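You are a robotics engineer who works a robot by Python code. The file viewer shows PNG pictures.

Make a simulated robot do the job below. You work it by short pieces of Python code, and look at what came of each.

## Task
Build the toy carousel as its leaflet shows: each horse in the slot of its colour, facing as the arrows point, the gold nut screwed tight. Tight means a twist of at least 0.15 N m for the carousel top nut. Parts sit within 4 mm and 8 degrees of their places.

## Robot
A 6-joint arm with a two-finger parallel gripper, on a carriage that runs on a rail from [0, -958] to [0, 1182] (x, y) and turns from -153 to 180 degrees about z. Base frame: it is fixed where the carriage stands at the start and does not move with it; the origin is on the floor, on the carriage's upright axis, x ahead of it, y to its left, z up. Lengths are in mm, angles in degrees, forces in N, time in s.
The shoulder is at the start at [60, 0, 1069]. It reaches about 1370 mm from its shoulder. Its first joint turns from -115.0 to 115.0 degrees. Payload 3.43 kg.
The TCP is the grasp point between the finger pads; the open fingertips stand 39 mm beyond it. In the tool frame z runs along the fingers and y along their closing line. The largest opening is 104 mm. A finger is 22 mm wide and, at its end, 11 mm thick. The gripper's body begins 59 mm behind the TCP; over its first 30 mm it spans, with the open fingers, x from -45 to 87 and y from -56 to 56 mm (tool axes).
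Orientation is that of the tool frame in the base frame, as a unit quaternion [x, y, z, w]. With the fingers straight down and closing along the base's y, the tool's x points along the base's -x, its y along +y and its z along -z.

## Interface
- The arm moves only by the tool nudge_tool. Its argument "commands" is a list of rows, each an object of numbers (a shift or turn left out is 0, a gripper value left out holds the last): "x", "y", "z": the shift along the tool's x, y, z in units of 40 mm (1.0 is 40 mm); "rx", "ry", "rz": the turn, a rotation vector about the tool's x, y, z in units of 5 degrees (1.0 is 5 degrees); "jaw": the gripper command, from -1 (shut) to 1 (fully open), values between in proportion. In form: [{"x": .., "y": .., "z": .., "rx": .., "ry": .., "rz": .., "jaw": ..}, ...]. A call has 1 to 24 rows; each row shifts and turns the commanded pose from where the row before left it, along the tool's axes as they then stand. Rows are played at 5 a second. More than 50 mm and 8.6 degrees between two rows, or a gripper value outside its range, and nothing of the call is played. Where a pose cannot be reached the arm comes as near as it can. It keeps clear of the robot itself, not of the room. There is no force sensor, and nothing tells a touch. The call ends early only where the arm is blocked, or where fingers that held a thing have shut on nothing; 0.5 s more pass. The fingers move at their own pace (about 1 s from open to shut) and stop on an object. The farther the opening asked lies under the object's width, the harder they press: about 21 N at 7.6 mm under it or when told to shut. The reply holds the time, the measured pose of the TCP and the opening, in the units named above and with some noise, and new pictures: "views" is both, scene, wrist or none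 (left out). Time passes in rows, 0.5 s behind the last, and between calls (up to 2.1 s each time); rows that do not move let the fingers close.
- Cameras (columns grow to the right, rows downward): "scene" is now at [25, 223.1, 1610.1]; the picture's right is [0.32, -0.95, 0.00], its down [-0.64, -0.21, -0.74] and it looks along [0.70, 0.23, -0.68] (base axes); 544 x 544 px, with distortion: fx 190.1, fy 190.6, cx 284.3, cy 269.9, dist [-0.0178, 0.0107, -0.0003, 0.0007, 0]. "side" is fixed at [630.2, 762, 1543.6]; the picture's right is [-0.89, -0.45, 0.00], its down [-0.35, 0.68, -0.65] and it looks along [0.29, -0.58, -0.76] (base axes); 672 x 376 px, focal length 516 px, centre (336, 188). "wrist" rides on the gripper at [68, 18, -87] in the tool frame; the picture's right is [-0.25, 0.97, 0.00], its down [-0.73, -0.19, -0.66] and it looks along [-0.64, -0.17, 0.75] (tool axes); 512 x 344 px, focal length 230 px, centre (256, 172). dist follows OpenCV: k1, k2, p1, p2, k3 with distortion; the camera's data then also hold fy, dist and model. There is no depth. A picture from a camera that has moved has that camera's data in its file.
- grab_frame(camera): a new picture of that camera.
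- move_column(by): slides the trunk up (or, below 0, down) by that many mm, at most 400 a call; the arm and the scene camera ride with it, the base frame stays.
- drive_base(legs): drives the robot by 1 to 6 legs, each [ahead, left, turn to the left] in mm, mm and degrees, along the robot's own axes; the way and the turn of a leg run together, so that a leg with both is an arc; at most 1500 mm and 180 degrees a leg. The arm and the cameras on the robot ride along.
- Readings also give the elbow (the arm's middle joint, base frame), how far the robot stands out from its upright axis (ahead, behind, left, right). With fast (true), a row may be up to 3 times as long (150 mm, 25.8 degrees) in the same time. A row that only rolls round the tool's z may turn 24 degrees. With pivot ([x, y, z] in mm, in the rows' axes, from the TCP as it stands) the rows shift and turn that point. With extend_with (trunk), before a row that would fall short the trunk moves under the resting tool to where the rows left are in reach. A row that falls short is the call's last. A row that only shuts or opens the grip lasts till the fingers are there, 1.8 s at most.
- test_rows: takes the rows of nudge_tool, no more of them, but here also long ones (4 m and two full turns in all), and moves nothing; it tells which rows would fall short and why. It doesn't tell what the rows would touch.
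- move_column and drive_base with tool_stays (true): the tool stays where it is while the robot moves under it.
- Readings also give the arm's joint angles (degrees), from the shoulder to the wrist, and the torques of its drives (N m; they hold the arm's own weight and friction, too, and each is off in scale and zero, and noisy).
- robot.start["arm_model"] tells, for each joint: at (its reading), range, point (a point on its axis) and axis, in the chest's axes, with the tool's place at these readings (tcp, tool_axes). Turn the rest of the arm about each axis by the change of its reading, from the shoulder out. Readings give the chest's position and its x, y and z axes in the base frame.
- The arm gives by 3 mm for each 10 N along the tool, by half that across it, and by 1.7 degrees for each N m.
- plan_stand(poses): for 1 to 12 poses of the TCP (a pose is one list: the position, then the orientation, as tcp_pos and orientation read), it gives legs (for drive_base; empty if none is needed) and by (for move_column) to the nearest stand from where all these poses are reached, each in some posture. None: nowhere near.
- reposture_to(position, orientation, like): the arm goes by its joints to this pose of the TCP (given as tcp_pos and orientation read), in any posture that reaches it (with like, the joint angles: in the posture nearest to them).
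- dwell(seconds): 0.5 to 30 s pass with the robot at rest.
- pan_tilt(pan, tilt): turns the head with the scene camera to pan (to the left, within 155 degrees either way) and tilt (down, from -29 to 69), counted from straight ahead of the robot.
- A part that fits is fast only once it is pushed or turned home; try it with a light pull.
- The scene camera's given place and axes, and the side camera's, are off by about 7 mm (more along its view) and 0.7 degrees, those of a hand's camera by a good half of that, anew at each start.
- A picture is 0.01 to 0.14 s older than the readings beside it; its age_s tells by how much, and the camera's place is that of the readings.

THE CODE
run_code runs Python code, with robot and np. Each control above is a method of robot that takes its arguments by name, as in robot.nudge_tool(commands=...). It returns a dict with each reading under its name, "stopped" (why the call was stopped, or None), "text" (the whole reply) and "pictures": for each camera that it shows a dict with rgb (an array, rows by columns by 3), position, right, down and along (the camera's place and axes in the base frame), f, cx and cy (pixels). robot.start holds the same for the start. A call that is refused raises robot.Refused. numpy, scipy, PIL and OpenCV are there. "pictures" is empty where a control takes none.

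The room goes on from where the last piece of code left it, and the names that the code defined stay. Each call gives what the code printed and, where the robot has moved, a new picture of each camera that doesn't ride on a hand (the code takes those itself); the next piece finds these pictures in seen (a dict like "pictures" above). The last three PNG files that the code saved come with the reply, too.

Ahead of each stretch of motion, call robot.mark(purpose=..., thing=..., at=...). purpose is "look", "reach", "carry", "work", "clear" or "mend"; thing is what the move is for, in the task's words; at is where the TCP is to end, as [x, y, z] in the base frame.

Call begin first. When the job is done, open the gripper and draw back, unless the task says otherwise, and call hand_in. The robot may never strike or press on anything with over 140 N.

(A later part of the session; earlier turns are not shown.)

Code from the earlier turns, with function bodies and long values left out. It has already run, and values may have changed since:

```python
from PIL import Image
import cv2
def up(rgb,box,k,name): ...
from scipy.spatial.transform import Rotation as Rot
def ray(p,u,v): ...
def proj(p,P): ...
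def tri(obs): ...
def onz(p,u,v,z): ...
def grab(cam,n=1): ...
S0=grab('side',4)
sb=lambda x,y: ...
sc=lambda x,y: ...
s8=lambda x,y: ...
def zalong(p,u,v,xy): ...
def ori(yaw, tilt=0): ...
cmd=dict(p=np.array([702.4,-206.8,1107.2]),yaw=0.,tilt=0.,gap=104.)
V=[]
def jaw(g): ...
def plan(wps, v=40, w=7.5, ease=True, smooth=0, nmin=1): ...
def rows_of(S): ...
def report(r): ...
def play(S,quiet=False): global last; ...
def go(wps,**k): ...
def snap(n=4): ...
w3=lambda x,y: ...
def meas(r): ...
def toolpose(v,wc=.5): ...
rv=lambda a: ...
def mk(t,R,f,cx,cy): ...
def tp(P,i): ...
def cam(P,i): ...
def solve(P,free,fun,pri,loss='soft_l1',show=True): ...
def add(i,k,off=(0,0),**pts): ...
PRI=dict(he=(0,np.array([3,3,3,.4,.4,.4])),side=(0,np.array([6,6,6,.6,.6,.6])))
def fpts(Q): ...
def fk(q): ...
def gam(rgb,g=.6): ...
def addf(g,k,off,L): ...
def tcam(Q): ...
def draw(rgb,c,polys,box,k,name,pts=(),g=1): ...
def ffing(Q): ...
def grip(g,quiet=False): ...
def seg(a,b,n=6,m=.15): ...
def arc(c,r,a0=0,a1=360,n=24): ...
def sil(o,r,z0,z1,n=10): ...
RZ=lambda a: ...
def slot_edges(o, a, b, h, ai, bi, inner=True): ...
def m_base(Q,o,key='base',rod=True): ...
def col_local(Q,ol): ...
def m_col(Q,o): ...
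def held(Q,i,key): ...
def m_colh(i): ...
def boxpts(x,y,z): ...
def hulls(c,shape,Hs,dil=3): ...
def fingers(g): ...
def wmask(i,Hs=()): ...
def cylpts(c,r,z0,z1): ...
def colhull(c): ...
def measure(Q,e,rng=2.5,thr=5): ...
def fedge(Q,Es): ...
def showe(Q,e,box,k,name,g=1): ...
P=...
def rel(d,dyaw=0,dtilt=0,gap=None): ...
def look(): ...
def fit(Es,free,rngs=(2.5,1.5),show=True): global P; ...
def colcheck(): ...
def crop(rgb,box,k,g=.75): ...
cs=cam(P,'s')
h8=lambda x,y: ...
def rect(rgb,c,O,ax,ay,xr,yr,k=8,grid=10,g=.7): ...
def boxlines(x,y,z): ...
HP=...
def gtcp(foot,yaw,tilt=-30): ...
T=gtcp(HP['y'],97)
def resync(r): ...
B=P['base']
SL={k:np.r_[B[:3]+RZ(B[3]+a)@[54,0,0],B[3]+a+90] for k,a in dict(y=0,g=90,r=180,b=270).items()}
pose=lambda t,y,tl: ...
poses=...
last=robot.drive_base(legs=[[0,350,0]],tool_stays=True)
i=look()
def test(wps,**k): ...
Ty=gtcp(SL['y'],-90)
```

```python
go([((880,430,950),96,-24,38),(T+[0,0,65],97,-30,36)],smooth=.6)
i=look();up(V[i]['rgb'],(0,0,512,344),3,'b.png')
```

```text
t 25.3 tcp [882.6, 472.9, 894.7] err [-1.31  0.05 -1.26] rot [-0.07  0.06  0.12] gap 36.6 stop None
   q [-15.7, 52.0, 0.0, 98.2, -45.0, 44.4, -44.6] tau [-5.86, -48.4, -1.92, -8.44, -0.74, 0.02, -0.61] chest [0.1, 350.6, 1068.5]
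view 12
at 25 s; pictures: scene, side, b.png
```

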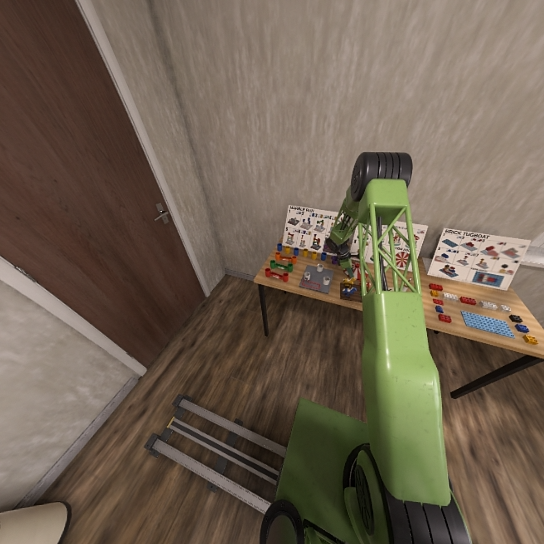

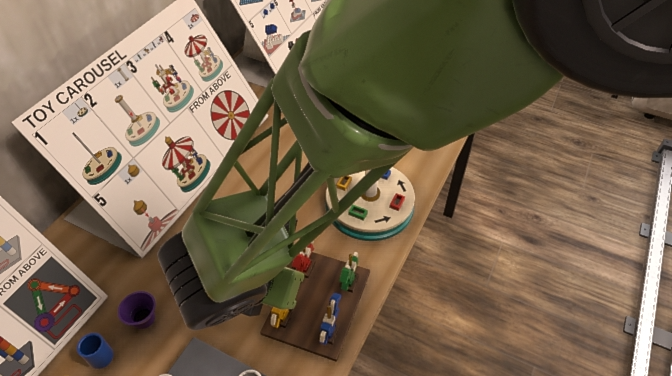

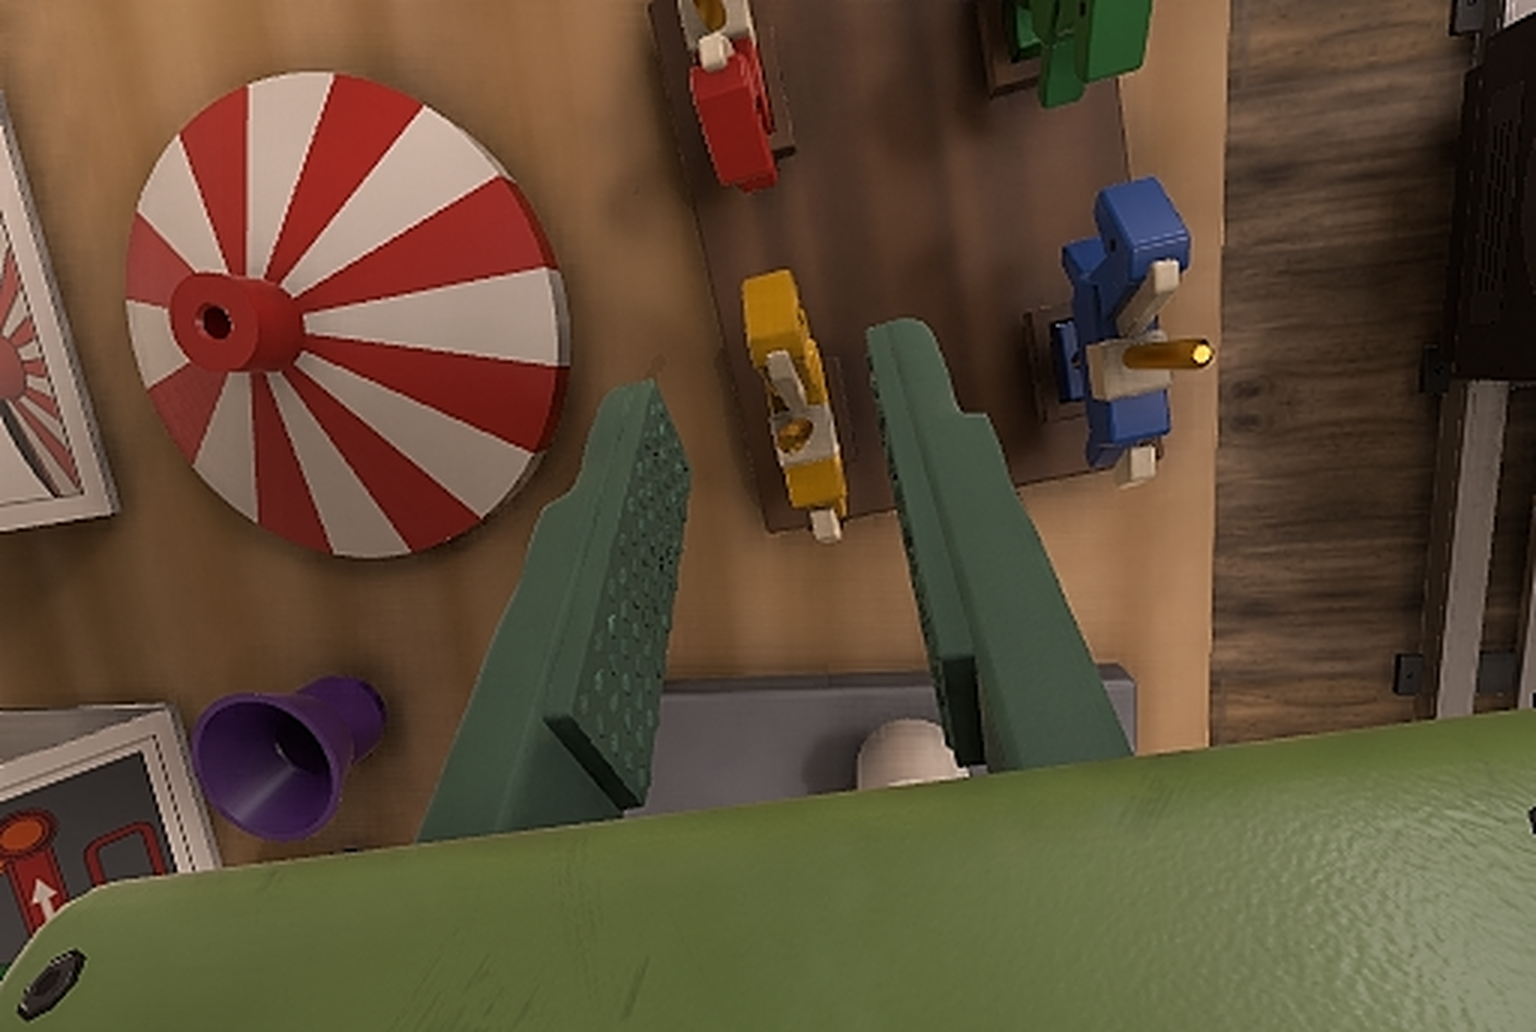

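```python
RY=lambda a:np.array([[np.cos(np.radians(a)),0,np.sin(np.radians(a))],[0,1,0],[-np.sin(np.radians(a)),0,np.cos(np.radians(a))]])
HB0=np.array([[0,8,11,5,8,0],[0,46,21,7,8,0],[-2,50,7,7.7,5,0],[20,60,5.5,6,11,25],[30,69,10,6,5,25],[13.5,65,2,2.7,10,25],[-27,46,8,2.7,2.5,-50],[-23,33,11,5,3,-45],[24,35,10,5,3,35]],float)
P['hb']=HB0.ravel().copy();P['pole']=np.array([2.7,86.])
sg=np.tile([3,3,2,1,2,8.],(9,1));sg[:3,5]=.01;sg[0,0]=.01
PRI['hb']=(HB0.ravel().copy(),sg.ravel());PRI['pole']=(P['pole'].copy(),np.array([.5,2]))
def hbs(Q):
    b=Q['hb'].reshape(-1,6).copy();b[0,1]=b[0,4];return b
def rayhit(pts,o,c,h,R):
    a=(pts-c)@R;d=(o-pts)@R;d=d/np.linalg.norm(d,axis=1)[:,None]+1e-9
    t1=(-h-a)/d;t2=(h-a)/d;lo=np.minimum(t1,t2).max(1);hi=np.maximum(t1,t2).min(1)
    return (hi>np.maximum(lo,0.05))
def horse_template(Q,ol,zmin=0):
    Bs=hbs(Q);U=[];K=[]
    for k,b in enumerate(Bs):
        c=np.array([b[0],0,b[1]]);h=b[2:5];R=RY(b[5]);ob=R.T@(ol-c)
        for ax in range(3):
            a1,a2=(ax+1)%3,(ax+2)%3
            for s1 in(1,-1):
                for s2 in(1,-1):
                    f1=s1*ob[a1]>h[a1];f2=s2*ob[a2]>h[a2]
                    if f1!=f2 or (k==2 and f1 and ax==1):
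                        A=np.zeros(3);A[a1]=s1;A[a2]=s2;A2=A.copy();A[ax]=-1;A2[ax]=1
                        u=seg(A,A2,max(2,int(h[ax]*.8)),min(.35,.9/h[ax]));pts=(u[:,0]*h)@R.T+c;vis=pts[:,2]>=zmin-.01
                        for j,b2 in enumerate(Bs):
                            if j!=k: vis&=~rayhit(pts,ol,np.array([b2[0],0,b2[1]]),b2[2:5]+(0 if (k,j)==(2,1) else .6),RY(b2[5]))
                        vis&=~rayhit(pts,ol,np.array([0,0,50]),np.array([3.2,3.2,37]),np.eye(3))
                        U+=list(u[vis]);K+=[k]*int(vis.sum())
    pl=pole_edges(Q,ol);vis=np.ones(len(pl),bool)
    for b2 in Bs: vis&=~rayhit(pl[:,0],ol,np.array([b2[0],0,b2[1]]),b2[2:5]+.6,RY(b2[5]))
    return np.array(U),np.array(K),vis,ol
def pole_edges(Q,ol):
    az=np.degrees(np.arctan2(ol[1],ol[0]));r,H=Q['pole']
    return np.concatenate(sil(ol,r,18,84,20)+[arc([0,0,H],r,az+120,az+240,5)])
def horse_local(Q,T):
    U,K,vis,ol=T;b=hbs(Q)[K];X=U*b[:,None,2:5];a=np.radians(b[:,5])[:,None]
    X=np.stack([X[...,0]*np.cos(a)+X[...,2]*np.sin(a)+b[:,0:1],X[...,1],-X[...,0]*np.sin(a)+X[...,2]*np.cos(a)+b[:,1:2]],-1)
    return np.concatenate([X,pole_edges(Q,ol)[vis]])
def m_horse(posef,zmin=9):
    cache={}
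    def f(Q,o):
        t,R=posef(Q)
        if cache.get('o') is not o: cache['o']=o;cache['T']=horse_template(Q,R.T@(o-t),zmin)
        return horse_local(Q,cache['T'])@R.T+t
    return f
stand=lambda k:(lambda Q:(Q[k][:3],RZ(Q[k][3])))
for k in 'ygrb': P['h'+k]=HP[k].copy();PRI['h'+k]=(HP[k].copy(),np.array([3,3,.5,3]))
EH=[dict(i=i,rgb=V[i]['rgb'] if i!='s' else S0['rgb'],m=m_horse(stand('h'+k)),mask=wmask(i) if i!='s' else None,k=k) for i,ks in((12,'ybrg'),(3,'g'),(4,'g'),(1,'gb'),(10,'ry'),('s','ybrg')) for k in ks]
def panel(Es,name,n=4,px=400):
    ims=[]
    for e in Es:
        u=proj(cam(P,e['i']),e['m'](P,e['o'])[:,0]);c=(u.max(0)+u.min(0))/2;h=int((u.max(0)-u.min(0)).max()/2+5);c=c.astype(int)
        im=showe(P,e,(c[0]-h,c[1]-h,c[0]+h,c[1]+h),max(1,round(px/2/h)),None,.7);ims.append(cv2.resize(im,(px,px),interpolation=cv2.INTER_AREA))
    while len(ims)%n: ims.append(ims[0]*0)
    Image.fromarray(np.vstack([np.hstack(ims[j:j+n]) for j in range(0,len(ims),n)])).save(name)
for e in EH: measure(P,e,2.5)
panel([EH[j] for j in(0,1,4,5,6,11)],'a.png',3,520)
```

```text
Traceback (most recent call last):
  File "code13", line 59, in measure
    c=cam(Q,e['i']);e['o']=c['position'];E=e['m'](Q,e['o']);u=proj(c,E[:,0]);tn=proj(c,E[:,1])-u;tn/=np.linalg.norm(tn,axis=1)[:,None]+1e-12;n=np.stack([-tn[:,1],tn[:,0]],1)
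                                           ~~~~~~^^^^^^^^^^
  File "code24", line 43, in f
    if cache.get('o') is not o: cache['o']=o;cache['T']=horse_template(Q,R.T@(o-t),zmin)
                                                        ~~~~~~~~~~~~~~^^^^^^^^^^^^^^^^^^
  File "code24", line 14, in horse_template
    Bs=hbs(Q);U=[];K=[]
  File "code24", line 8, in hbs
    b=Q['hb'].reshape(-1,6).copy();b[0,1]=b[0,4];return b
      ~~~~~~~~~~~~~~~^^^^^^
ValueError: cannot reshape array of size 4 into shape (6)
at 25 s; pictures: none, as the robot has not moved
```

```python
P['hbox']=HB0.ravel().copy();PRI['hbox']=(HB0.ravel().copy(),sg.ravel())
def hbs(Q):
    b=Q['hbox'].reshape(-1,6).copy();b[0,1]=b[0,4];return b
for e in EH: measure(P,e,2.5)
panel([EH[j] for j in(0,1,4,5,6,11)],'a.png',3,520)
```

```text
at 25 s; pictures: a.png
```

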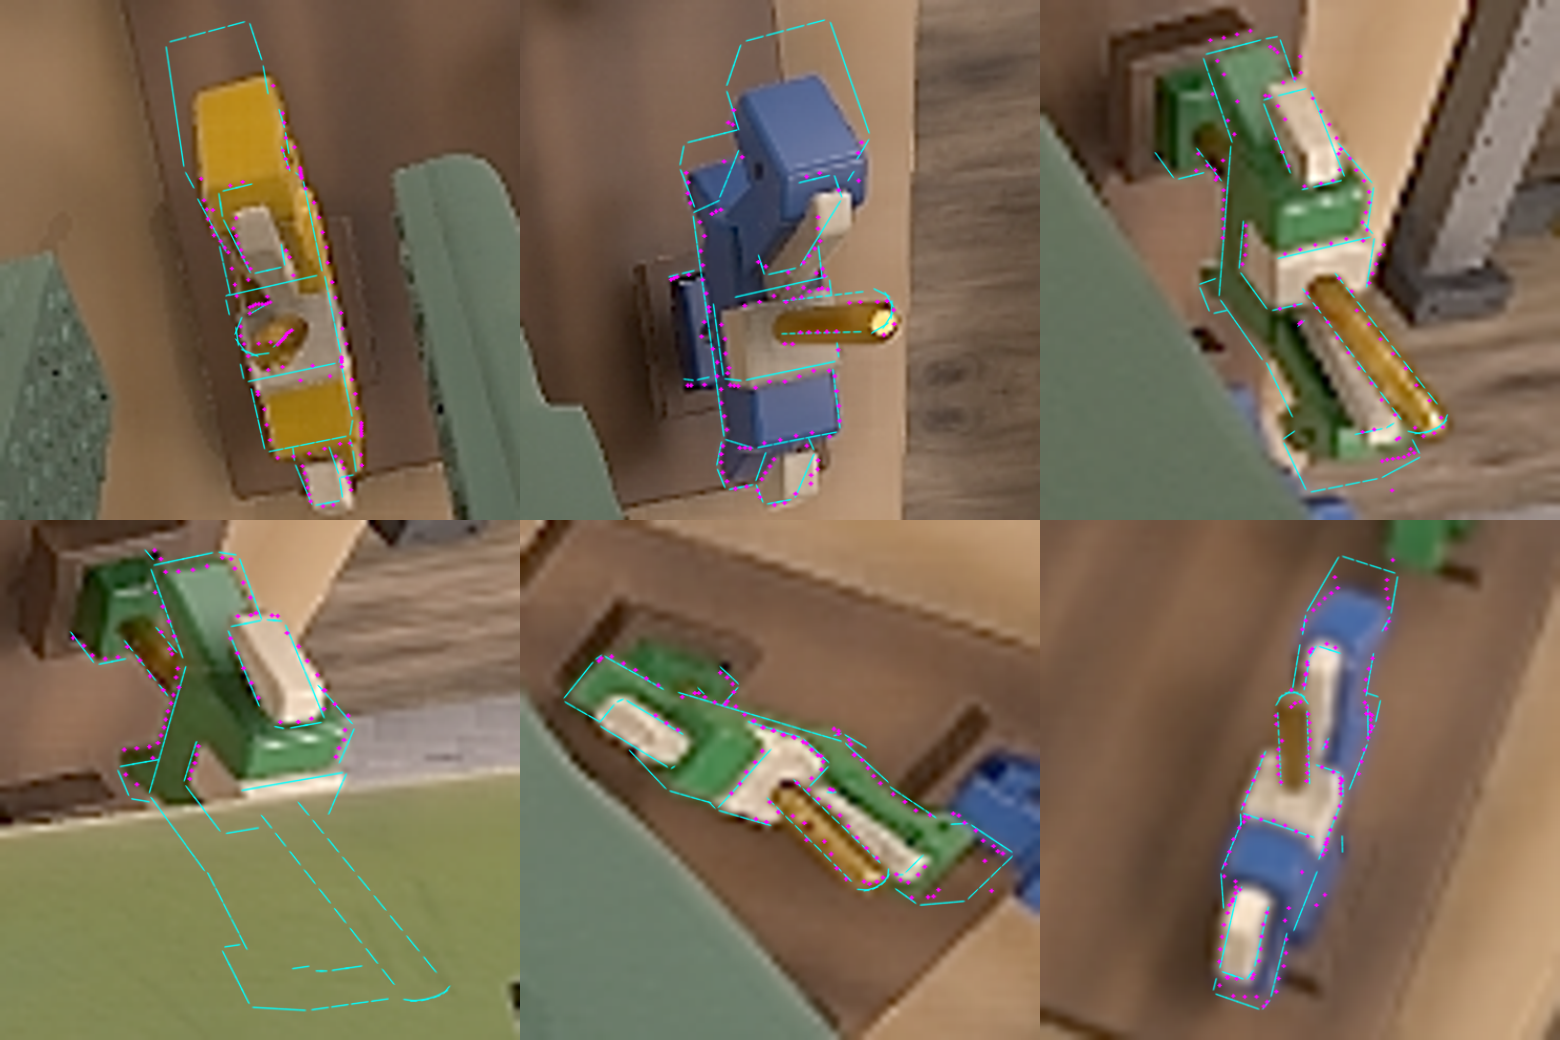

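```python
HB0=np.array([[0,8,11,5,8,0],[0,46,20,7,8,0],[-2,50,7,7.7,5,0],[17,60,5,6,11,25],[25,68,9.5,6,5,25],[12,65,2,2.5,10,25],[-27,46,8,2.5,2.5,-50],[-22.5,33,11,5,3,-45],[22.5,35,10,5,3,35]],float)
P['hbox']=HB0.ravel().copy();PRI['hbox']=(HB0.ravel().copy(),sg.ravel())
P['rack']=np.array([850.5,414.2,771.7,7,64,84,8.]);PRI['rack']=(P['rack'].copy(),np.array([2,2,2,1,2,2,1]))
def m_rack(Q,o):
    x,y,z,a,hx,hy,h=Q['rack'];R=RZ(a);t=np.array([x,y,z]);ol=R.T@(o-t);E=[]
    for s in(1,-1):
        zz=-h if s*ol[0]>hx else 0;E.append(seg([s*hx,-hy,zz],[s*hx,hy,zz],24,.02))
        zz=-h if s*ol[1]>hy else 0;E.append(seg([-hx,s*hy,zz],[hx,s*hy,zz],20,.02))
    return np.concatenate(E)@R.T+t
def horsehull(t,R): return [(boxpts([-1,1],[-1,1],[-1,1])*b[2:5]@RY(b[5]).T+[b[0],0,b[1]])@R.T+t for b in hbs(P)]+[boxpts([-3,3],[-3,3],[0,87])@R.T+t]
def allh(ks='ygrb'): return sum([horsehull(*stand('h'+k)(P)) for k in ks],[])
ER=[dict(i=i,rgb=V[i]['rgb'],m=m_rack,mask=wmask(i,allh())) for i in(1,2,3,4,10,12)]+[dict(i='s',rgb=S0['rgb'],m=m_rack,mask=hulls(cs,(376,672),allh()))]
E10=[dict(i=10,rgb=V[10]['rgb'],m=m_base,mask=wmask(10))]
P['v12'][:3]=[1,-.5,0]
fit(ER+E10,['rack','v10','v12'],(3,2,1.5))
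fit(ER+E10+EH,['rack','v10','v12','hbox','pole','hy','hg','hr','hb'],(3,2.5,2,1.5,1.2),show=False)
print(hbs(P),P['pole']);[print(k,P[k]) for k in('rack','v10','v12','hy','hg','hr','hb')]
panel([EH[j] for j in(0,1,4,5,6,11)],'a.png',3,520)
```

```text
rack [850.58 414.18 771.46   6.94  64.64  84.69   7.79] +- [0.1  0.09 0.2  0.06 0.1  0.14 0.36]
v10 [-0.   -1.39  0.78  0.06 -0.01 -0.04] +- [0.23 0.19 0.3  0.06 0.07 0.05]
v12 [ 0.81 -1.91 -0.15 -0.12 -0.05  0.  ] +- [0.23 0.27 0.35 0.07 0.07 0.07]
rms 0.5053508745119977
[[ -0.     7.42  11.46   4.18   7.42  -0.  ]
 [  0.6   45.03  20.61   6.86   8.15   0.  ]
 [ -2.02  50.04   6.74   7.64   4.27  -0.  ]
 [ 16.13  59.22   6.77   5.53  11.41  34.69]
 [ 26.42  66.64  10.91   5.88   3.84  38.75]
 [ 11.51  66.83   2.27   2.13  11.71  26.42]
 [-28.17  45.45   8.02   2.79   3.06 -65.45]
 [-21.84  33.53  10.97   4.96   3.05 -53.49]
 [ 23.15  35.59   9.93   4.86   2.9   54.91]] [ 2.77 84.3 ]
rack [850.68 414.23 771.53   6.94  64.7   84.57   8.03]
v10 [ 0.02 -1.47  1.27  0.07  0.01 -0.01]
v12 [ 1.16 -2.09 -0.1  -0.16 -0.01 -0.03]
hy [884.27 466.7  771.69 -83.01]
hg [816.75 361.91 771.64  96.85]
hr [895.93 371.31 771.87  97.14]
hb [805.17 456.95 771.47 -83.09]
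at 25 s; pictures: a.png
```

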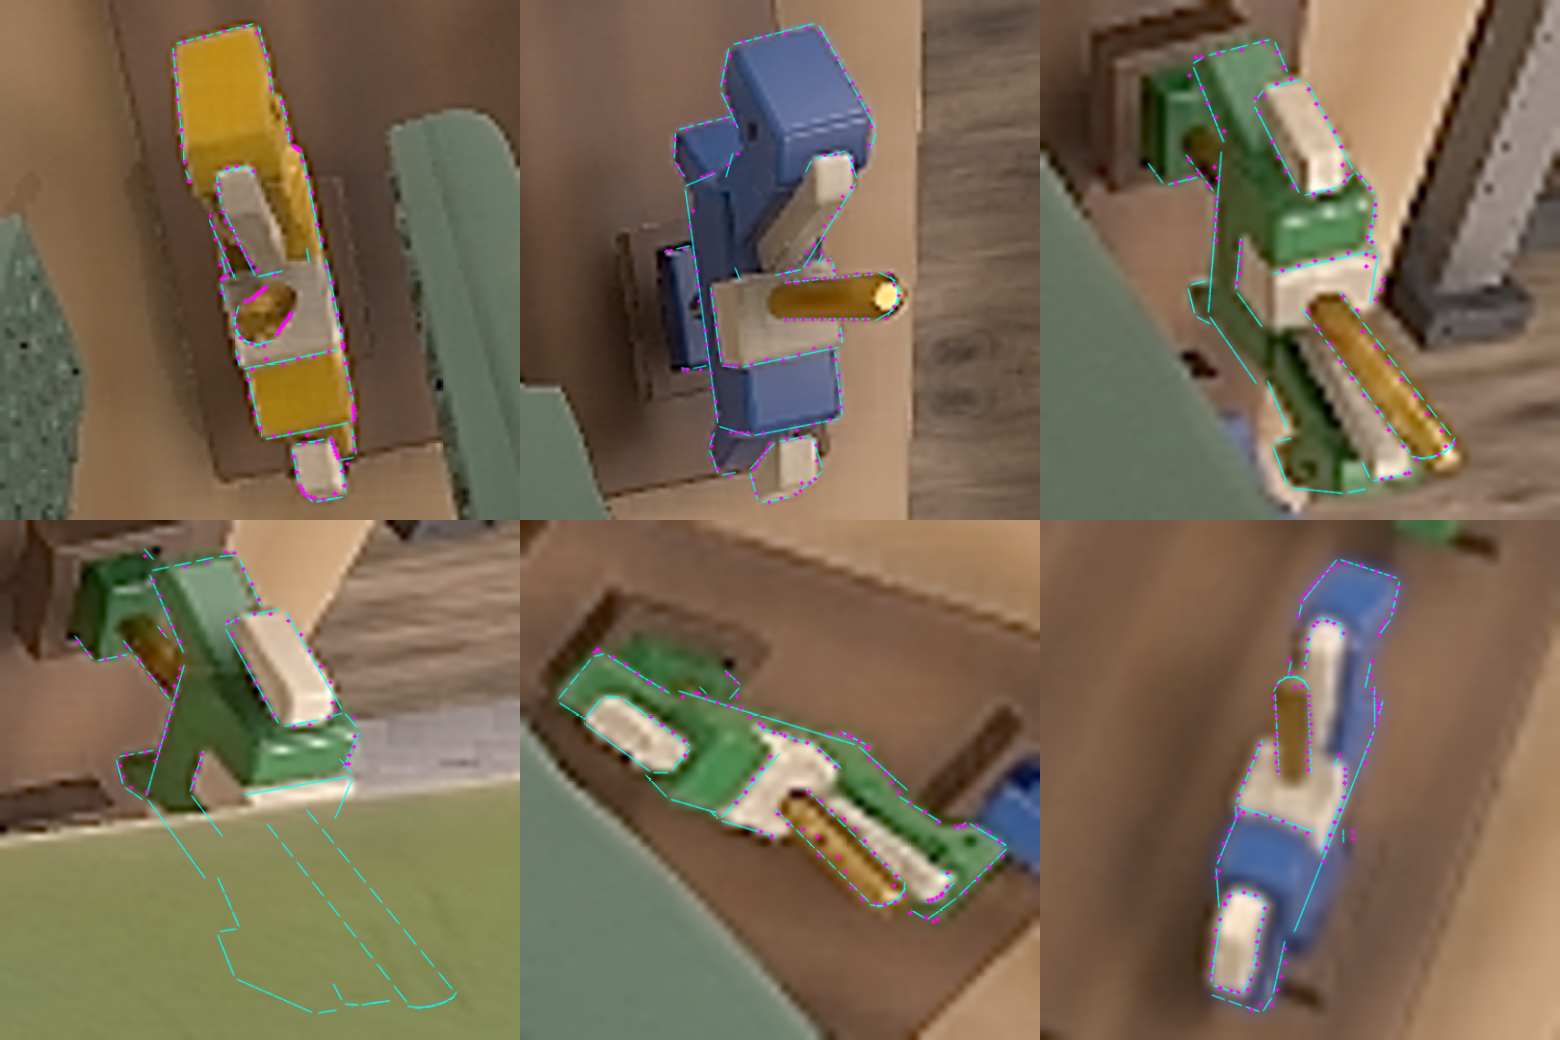

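```python
T=gtcp([884.4,466.7,771.6],97)-[0,0,1]
d=T-tp(P,12)[0];print(d)
go([rel([d[0],d[1],d[2]+35],gap=32),rel(d,gap=27)],v=[25,18])
i=look()
def locate_rack(i,ks,show=True):
    Es=[dict(i=i,rgb=V[i]['rgb'],m=m_rack,mask=wmask(i,allh(ks)))]+[dict(i=i,rgb=V[i]['rgb'],m=m_horse(stand('h'+k)),mask=wmask(i)) for k in ks]
    fit(Es,['v%d'%i],(4,2.5,1.5),show);V[i]['Es']=Es
def carry_offset(i,j,s=.8):
    P['v%d'%i]=P['v%d'%j].copy();PRI['v%d'%i]=(P['v%d'%j]*[1,1,1,.5,.5,.5],np.array([s,s,s,.1,.1,.1]))
carry_offset(i,i-1);locate_rack(i,'ybrg');print('to go',T-tp(P,i)[0])
up(V[i]['rgb'],(0,0,512,344),3,'a.png')
if np.abs(T-tp(P,i)[0]).max()<1.0:
    grip(0);i=look();up(V[i]['rgb'],(0,0,512,344),3,'b.png')
```

```text
[ -0.16   2.34 -64.74]
t 26.7 tcp [883.2, 475.6, 831.6] err [-0.55  0.41  0.38] rot [-0.06  0.01 -0.04] gap 27.9 stop None
   q [-15.9, 56.4, 0.0, 97.8, -48.0, 41.6, -40.2] tau [-6.18, -52.04, -1.29, -6.51, -0.89, 0.12, -0.6] chest [0.2, 350.7, 1068.5]
view 13
v13 [ 0.96 -2.19 -0.36 -0.21  0.1  -0.05] +- [0.03 0.03 0.06 0.04 0.05 0.02]
rms 1.3593257365606644
to go [-0.56 -0.26 -1.39]
at 27 s; pictures: scene, side, a.png
```

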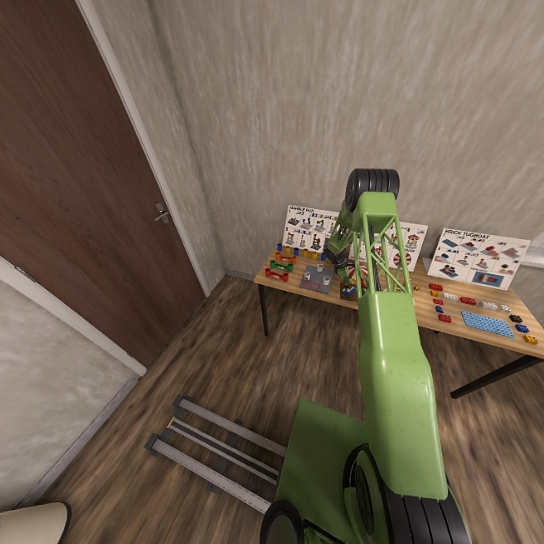

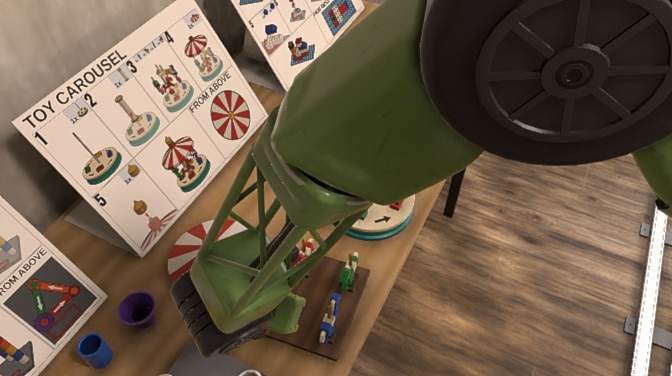

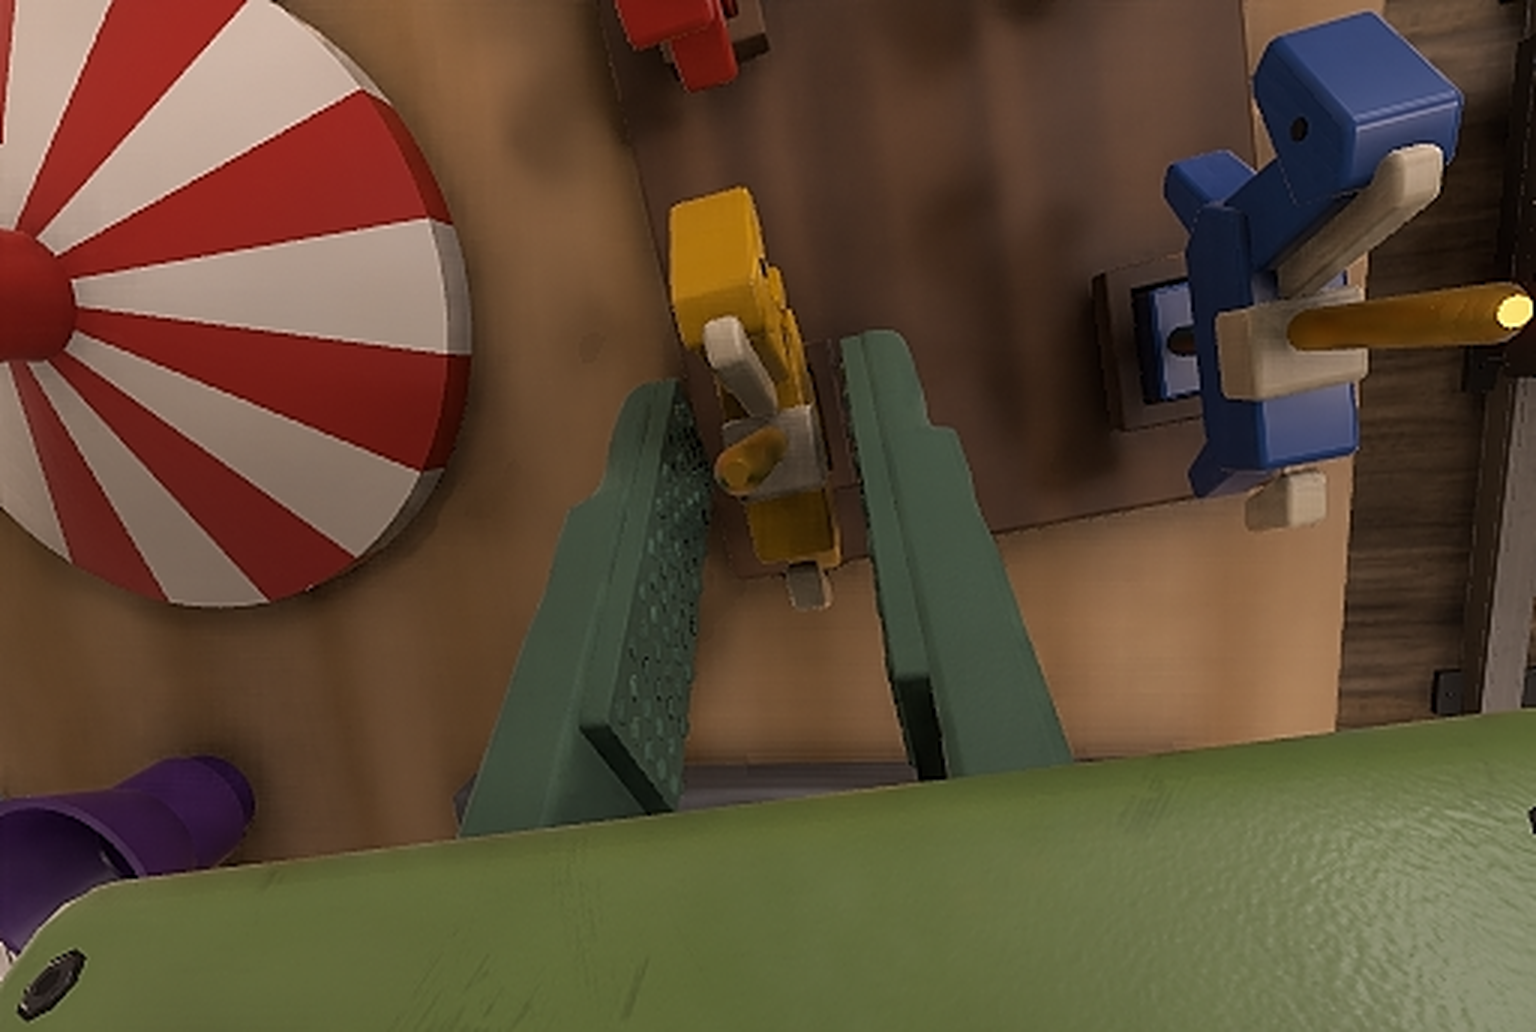

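```python
EH+=V[13]['Es'][1:];ER+=V[13]['Es'][:1]
P['hbox'][2:5]=[11,5,8];PRI['hbox'][1][2:5]=[.5,.2,1]
fit(ER+E10+EH,['rack','v10','v12','v13','hbox','pole','hy','hg','hr','hb'],(2,1.5,1.2),show=False)
print(hbs(P),P['pole']);[print(k,P[k]) for k in('rack','v10','v12','v13','hy','hg','hr','hb')]
grip(0);i=look();carry_offset(i,i-1)
def sethold(i,k):
    t,R=tp(P,i);th,Rh=stand('h'+k)(P);HR0[k]=R.T@Rh;P['H'+k]=np.r_[R.T@(th-t),0,0,0];PRI['H'+k]=(P['H'+k].copy(),np.array([1,1,1,.7,.5,.7]))
HR0={}
def hpose(i,k):
    def f(Q):
        t,R=tp(Q,i);return t+R@Q['H'+k][:3],R@HR0[k]@rv(Q['H'+k][3:])
    return f
sethold(i-1,'y');print('before',P['Hy'])
e=dict(i=i,rgb=V[i]['rgb'],m=m_horse(hpose(i,'y')),mask=wmask(i));fit([e],['Hy'])
showe(P,e,(200,50,310,220),6,'a.png',.7);showe(P,EH[-3],(350,0,512,190),6,'b.png',.7)
```

```text
[[ -0.     7.47  11.36   4.64   7.47  -0.  ]
 [  0.35  45.1   20.28   6.98   7.95   0.  ]
 [ -2.02  50.23   6.67   7.64   4.43  -0.  ]
 [ 17.51  59.59   6.5    5.48  10.98  42.45]
 [ 26.5   66.8   10.83   5.87   3.75  39.18]
 [ 11.66  66.79   2.33   2.16  11.7   25.69]
 [-28.17  45.55   8.     2.78   3.06 -65.34]
 [-21.68  33.36  10.54   4.98   2.96 -56.59]
 [ 22.77  35.33   9.97   4.92   2.96  50.9 ]] [ 2.92 84.23]
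rack [850.68 414.22 771.49   6.95  64.7   84.57   7.96]
v10 [ 0.04 -1.46  1.25  0.07  0.01 -0.  ]
v12 [ 1.14 -2.08 -0.04 -0.13 -0.01 -0.01]
v13 [ 0.93 -2.18 -0.31 -0.22  0.09 -0.03]
hy [884.25 466.7  771.78 -83.06]
hg [816.72 361.92 771.53  96.81]
hr [895.95 371.26 771.84  96.93]
hb [805.13 456.99 771.47 -83.12]
t 27.4 tcp [883.3, 475.6, 831.5] err [-0.45  0.41  0.28] rot [0.11 0.05 0.04] gap 13.8 stop None
   q [-15.9, 56.4, 0.0, 97.9, -48.0, 41.6, -40.2] tau [-5.37, -50.89, -1.11, -7.87, -0.65, 0.14, -0.64] chest [0.3, 350.8, 1068.4]
view 14
before [-24.08   0.65  54.83   0.     0.     0.  ]
Hy [-24.22   0.1   55.35   0.1   -0.22   0.65] +- [0.2  0.17 0.21 0.15 0.2  0.15]
rms 1.0311354094939693
at 27 s; pictures: scene, side, a.png, b.png
```

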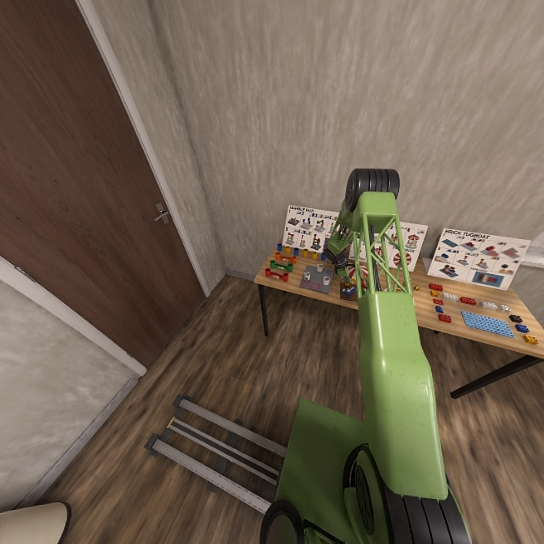

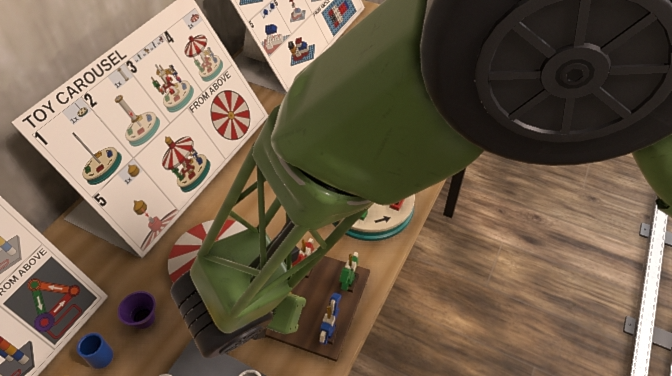

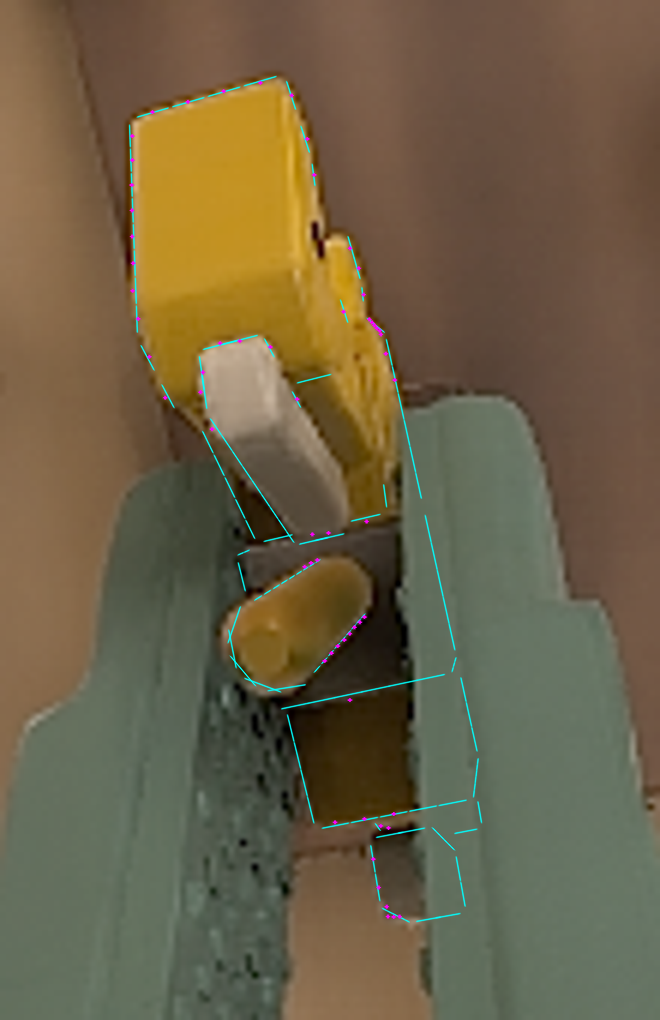

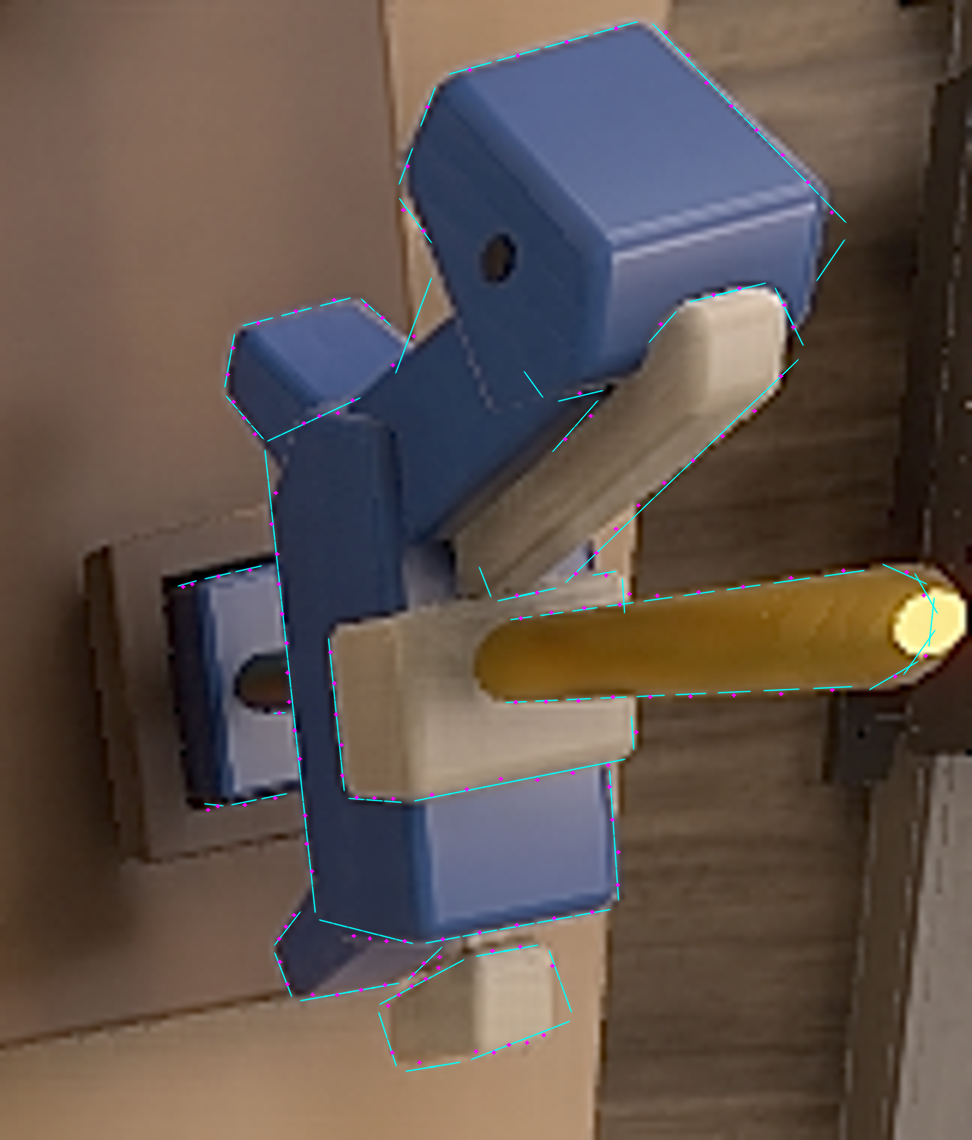

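```python
def handboxes(g):
    zt=20+.182*g
    B=[([-25,25],[-56,56],[-112,-59]),([-46,-24],[-17,17],[-112,-64]),([54,88],[0,38],[-116,-79]),([20,60],[0,25],[-125,-105]),([-36,36],[-36,36],[-170,-112]),([-55,55],[-55,55],[-270,-160])]
    for s in(1,-1): B+=[([-11,11],sorted([s*g/2,s*(g/2+11)]),[zt-27,zt]),([-11,11],sorted([s*g/2,s*(g/2+17)]),[-60,zt-27])]
    return np.array(B,float)
def bdist(X,B): return np.linalg.norm(np.maximum(np.maximum(B[None,:,:,0]-X[:,None],X[:,None]-B[None,:,:,1]),0),axis=2)
def horsepts(t,R):
    g=boxpts(np.linspace(-1,1,5),[-1,1],np.linspace(-1,1,3))
    return np.concatenate([g*b[2:5]@RY(b[5]).T+[b[0],0,b[1]] for b in hbs(P)]+[boxpts([-3,3],[-3,3],np.linspace(0,87,12))])@R.T+t
def clearance(S,heldk=None,skip=''):
    b=P['base'];ob=dict(rod=np.concatenate([cylpts(b,4,z,z+4) for z in range(908,950,8)]),col=np.concatenate([cylpts(b,19,903,908.5)]+[cylpts(b,12,z,z+5) for z in range(800,900,10)]))
    for k in 'ygrb':
        if k!=heldk and k not in skip: ob[k]=horsepts(*stand('h'+k)(P))
    out={}
    for a,c in zip(S[:-1],S[1:]):
        for f in(.25,.5,.75,1):
            s=a+(c-a)*f;R=ori(s[3],s[4]);Bx=handboxes(max(s[5],14))
            for k,X in ob.items():
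                Xt=(X-s[:3])@R;d=bdist(Xt,Bx).min()
                if heldk: d=min(d,bdist((Xt-P['H'+heldk][:3])@HR0[heldk],np.array([[[-36,38],[-8,8],[22,87]],[[-11,11],[-5,5],[0,22]]],float)).min())
                out[k]=round(float(min(out.get(k,999),d)),1)
    return out
def slot_tcp(k,yaw,h): return SL[k][:3]+[0,0,h]-ori(yaw,-30)@P['H'+k][:3]
p0=cmd['p'].copy();A=slot_tcp('y',-89.65,88)
S1=plan([(p0+[0,0,24],97,-30,0),(p0+[25,-15,112],57,-30,0),((925,330,950),-10,-30,0)],v=[12,40,40],w=8,smooth=.8,ease=False)
print(len(S1),clearance(S1,'y'))
robot.mark(purpose='carry',thing='yellow horse',at=slot_tcp('y',-89.65,0).tolist())
S=plan([(p0+[0,0,24],97,-30,0),(p0+[25,-15,112],57,-30,0),((925,330,950),-10,-30,0),(A,-89.65,-30,0)],v=[12.01,40,40,40],w=8.5,smooth=.3,ease=False)
cl=clearance(S,'y');print(len(S),cl);tx=robot.test_rows(commands=rows_of(S)[:24])['text'];print(tx)
assert min(cl.values())>8 and 'every row' in tx
play(S);i=look();up(V[i]['rgb'],(0,0,512,344),3,'a.png')
```

```text
17 {'rod': 119.8, 'col': 119.3, 'g': 67.4, 'r': 18.1, 'b': 45.9}
25 {'rod': 26.0, 'col': 20.9, 'g': 67.4, 'r': 18.1, 'b': 46.0}
every row is in reach
t 32.7 tcp [914.0, 180.3, 944.6] err [ 0.05 -0.66 -0.56] rot [ 0.08 -0.2   0.1 ] gap 13.8 stop None
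   q [18.1, 51.9, 0.0, 89.0, 35.5, 55.1, 46.6] tau [-5.41, -51.66, -1.91, -10.25, -0.13, 0.12, -0.7] chest [0.5, 350.9, 1068.5]
view 15
at 33 s; pictures: scene, side, a.png
```

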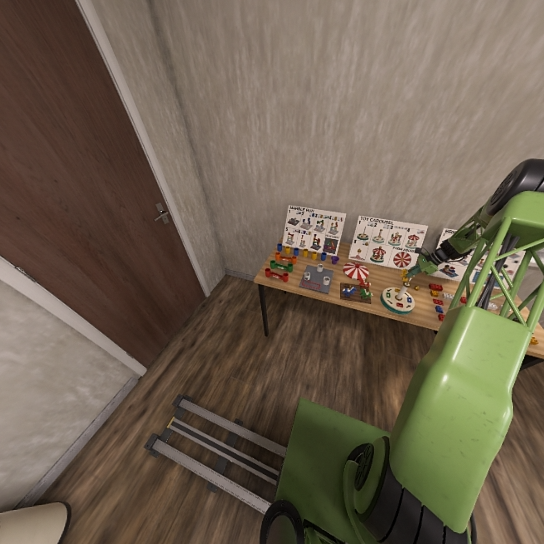

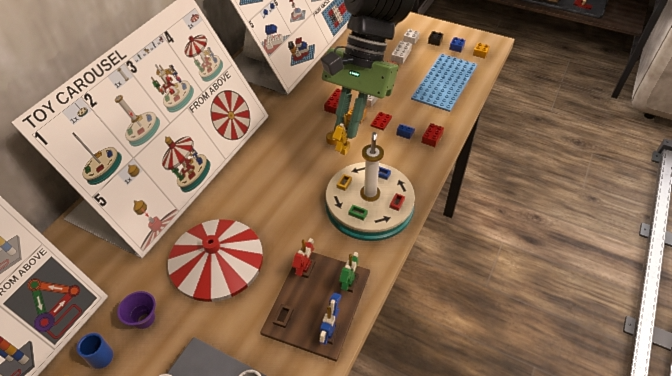

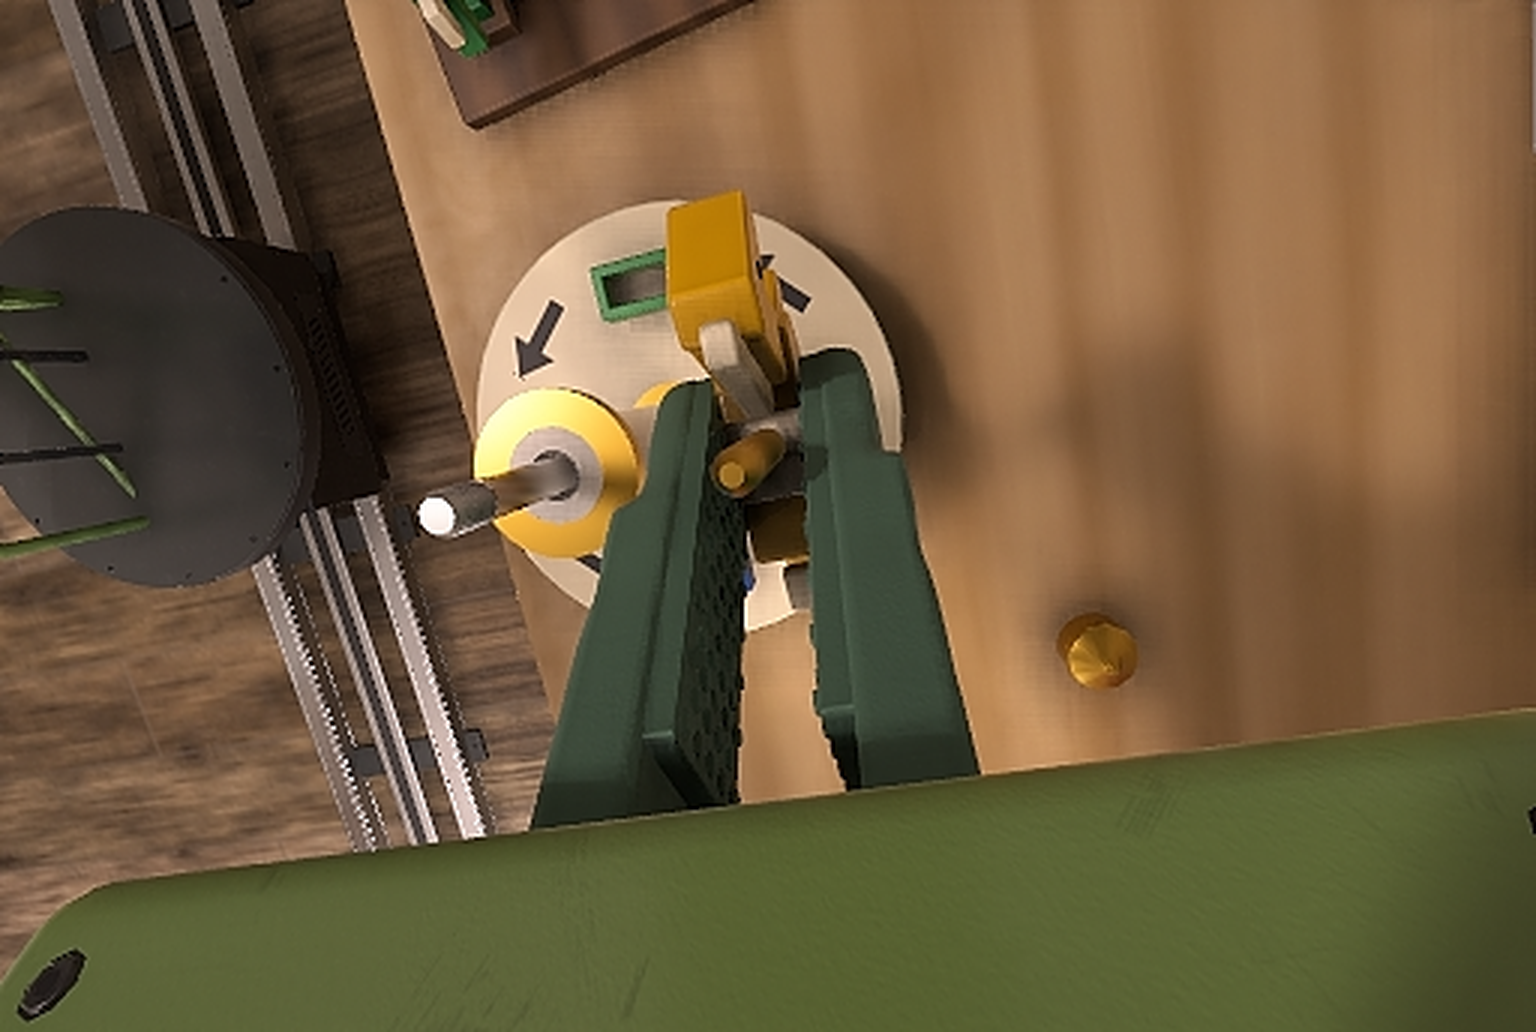

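```python
c=cam(P,10);print([np.linalg.norm(onz(c,x/3,y/3,797)[:2]-P['base'][:2]) for x,y in[(730,188),(485,0),(977,0)]])
P['rim']=np.array([87.5,-.5]);PRI['rim']=(P['rim'].copy(),np.array([2,1.]))
P['colb']=np.r_[held(P,9,'colh')[0][:2],P['base'][2]];PRI['colb']=(P['colb'].copy(),np.array([.4,.4,.1]))
def m_rim(Q,o):
    t=Q['base'][:3];ol=o-t;az=np.degrees(np.arctan2(ol[1],ol[0]));d=np.hypot(ol[0],ol[1])
    b=0 if d<87 else np.degrees(np.arccos(87/d))
    return arc(t+[0,0,Q['rim'][1]],Q['rim'][0],az+b+8,az+352-b,70)
def m_coltop(Q,o):
    t=Q['colb'];ol=o-t;r1,r2,r3,H,t1,t3,r4=Q['cdim'];az=np.degrees(np.arctan2(ol[1],ol[0]))
    return np.concatenate([np.concatenate([arc([0,0,H],r2,az-125,az+125,20),arc([0,0,H],r1,az+95,az+150,6),arc([0,0,H],r1,az-150,az-95,6),arc([0,0,H-t1],r1,az-50,az+50,10)])+t,np.concatenate(sil(o-Q['base'][:3],4,113,135,8))+Q['base'][:3]])
placed=''
def deck_edges(i,extra=(),coltop=True):
    Hs=list(extra)+allh(placed);ch=colhull(P['colb'])+[cylpts(P['base'],4,900,952)]
    Es=[dict(i=i,rgb=V[i]['rgb'],m=lambda Q,o:np.concatenate([m_base(Q,o,rod=False),m_rim(Q,o)]),mask=wmask(i,Hs+ch))]
    if coltop: Es.append(dict(i=i,rgb=V[i]['rgb'],m=m_coltop,mask=wmask(i,list(extra))))
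    return Es
ERIM=[dict(i=i,rgb=V[i]['rgb'],m=m_rim,mask=wmask(i)) for i in(1,2,3,4,10)]+[dict(i=i,rgb=V[i]['rgb'],m=m_rim,mask=wmask(i,colhull(held(P,i,'colh')[0]))) for i in(6,9)]+[dict(i='s',rgb=S0['rgb'],m=m_rim)]
fit(ERIM,['rim'],(3,1.5))
PRI['v15']=(0,np.array([2,2,2,.12,.12,.12]))
E15=deck_edges(15,horsehull(*hpose(15,'y')(P)))+[dict(i=15,rgb=V[15]['rgb'],m=m_rack,mask=wmask(15,allh('grb')))]
fit(E15,['v15'],(5,3,1.5))
eh=[dict(i=15,rgb=V[15]['rgb'],m=m_horse(hpose(15,'y'),0),mask=wmask(15))]
def smask(i,Hs=()):
    t,R=tp(P,i);return hulls(cam(P,'s'),(376,672),[h@R.T+t for h in fingers(V[i]['r']['finger_gap'])]+list(Hs),0)
es=[dict(i='s',rgb=V[15]['S'],m=m_horse(hpose(15,'y'),0),mask=smask(15))]
fit(eh+es,['Hy'])
def footerr(i,k):
    t,R=hpose(i,k)(P);print('foot-slot',t-SL[k][:3],'rot',Rot.from_matrix(R@RZ(SL[k][3]).T).as_rotvec(degrees=True));return t-SL[k][:3]
footerr(15,'y')
showe(P,E15[0],(130,50,320,220),6,'a.png');showe(P,E15[1],(130,110,230,200),8,'b.png');panel(eh+es,'c.png',2,700)
```

```text
[np.float64(82.18454966718724), np.float64(82.33360343571198), np.float64(81.72796823057308)]
rim [83.84 -2.39] +- [0.09 0.14]
rms 1.3957738133505153
v15 [-0.06  0.12  2.36 -0.09  0.02 -0.16] +- [0.18 0.09 0.25 0.04 0.06 0.07]
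rms 1.0995139848963171
Hy [-24.62  -0.16  55.52   0.08  -0.2    0.22] +- [0.2  0.15 0.17 0.15 0.19 0.15]
rms 1.4339223368206542
foot-slot [-0.17 -0.82 89.45] rot [0.07 0.03 0.17]
at 33 s; pictures: a.png, b.png, c.png
```

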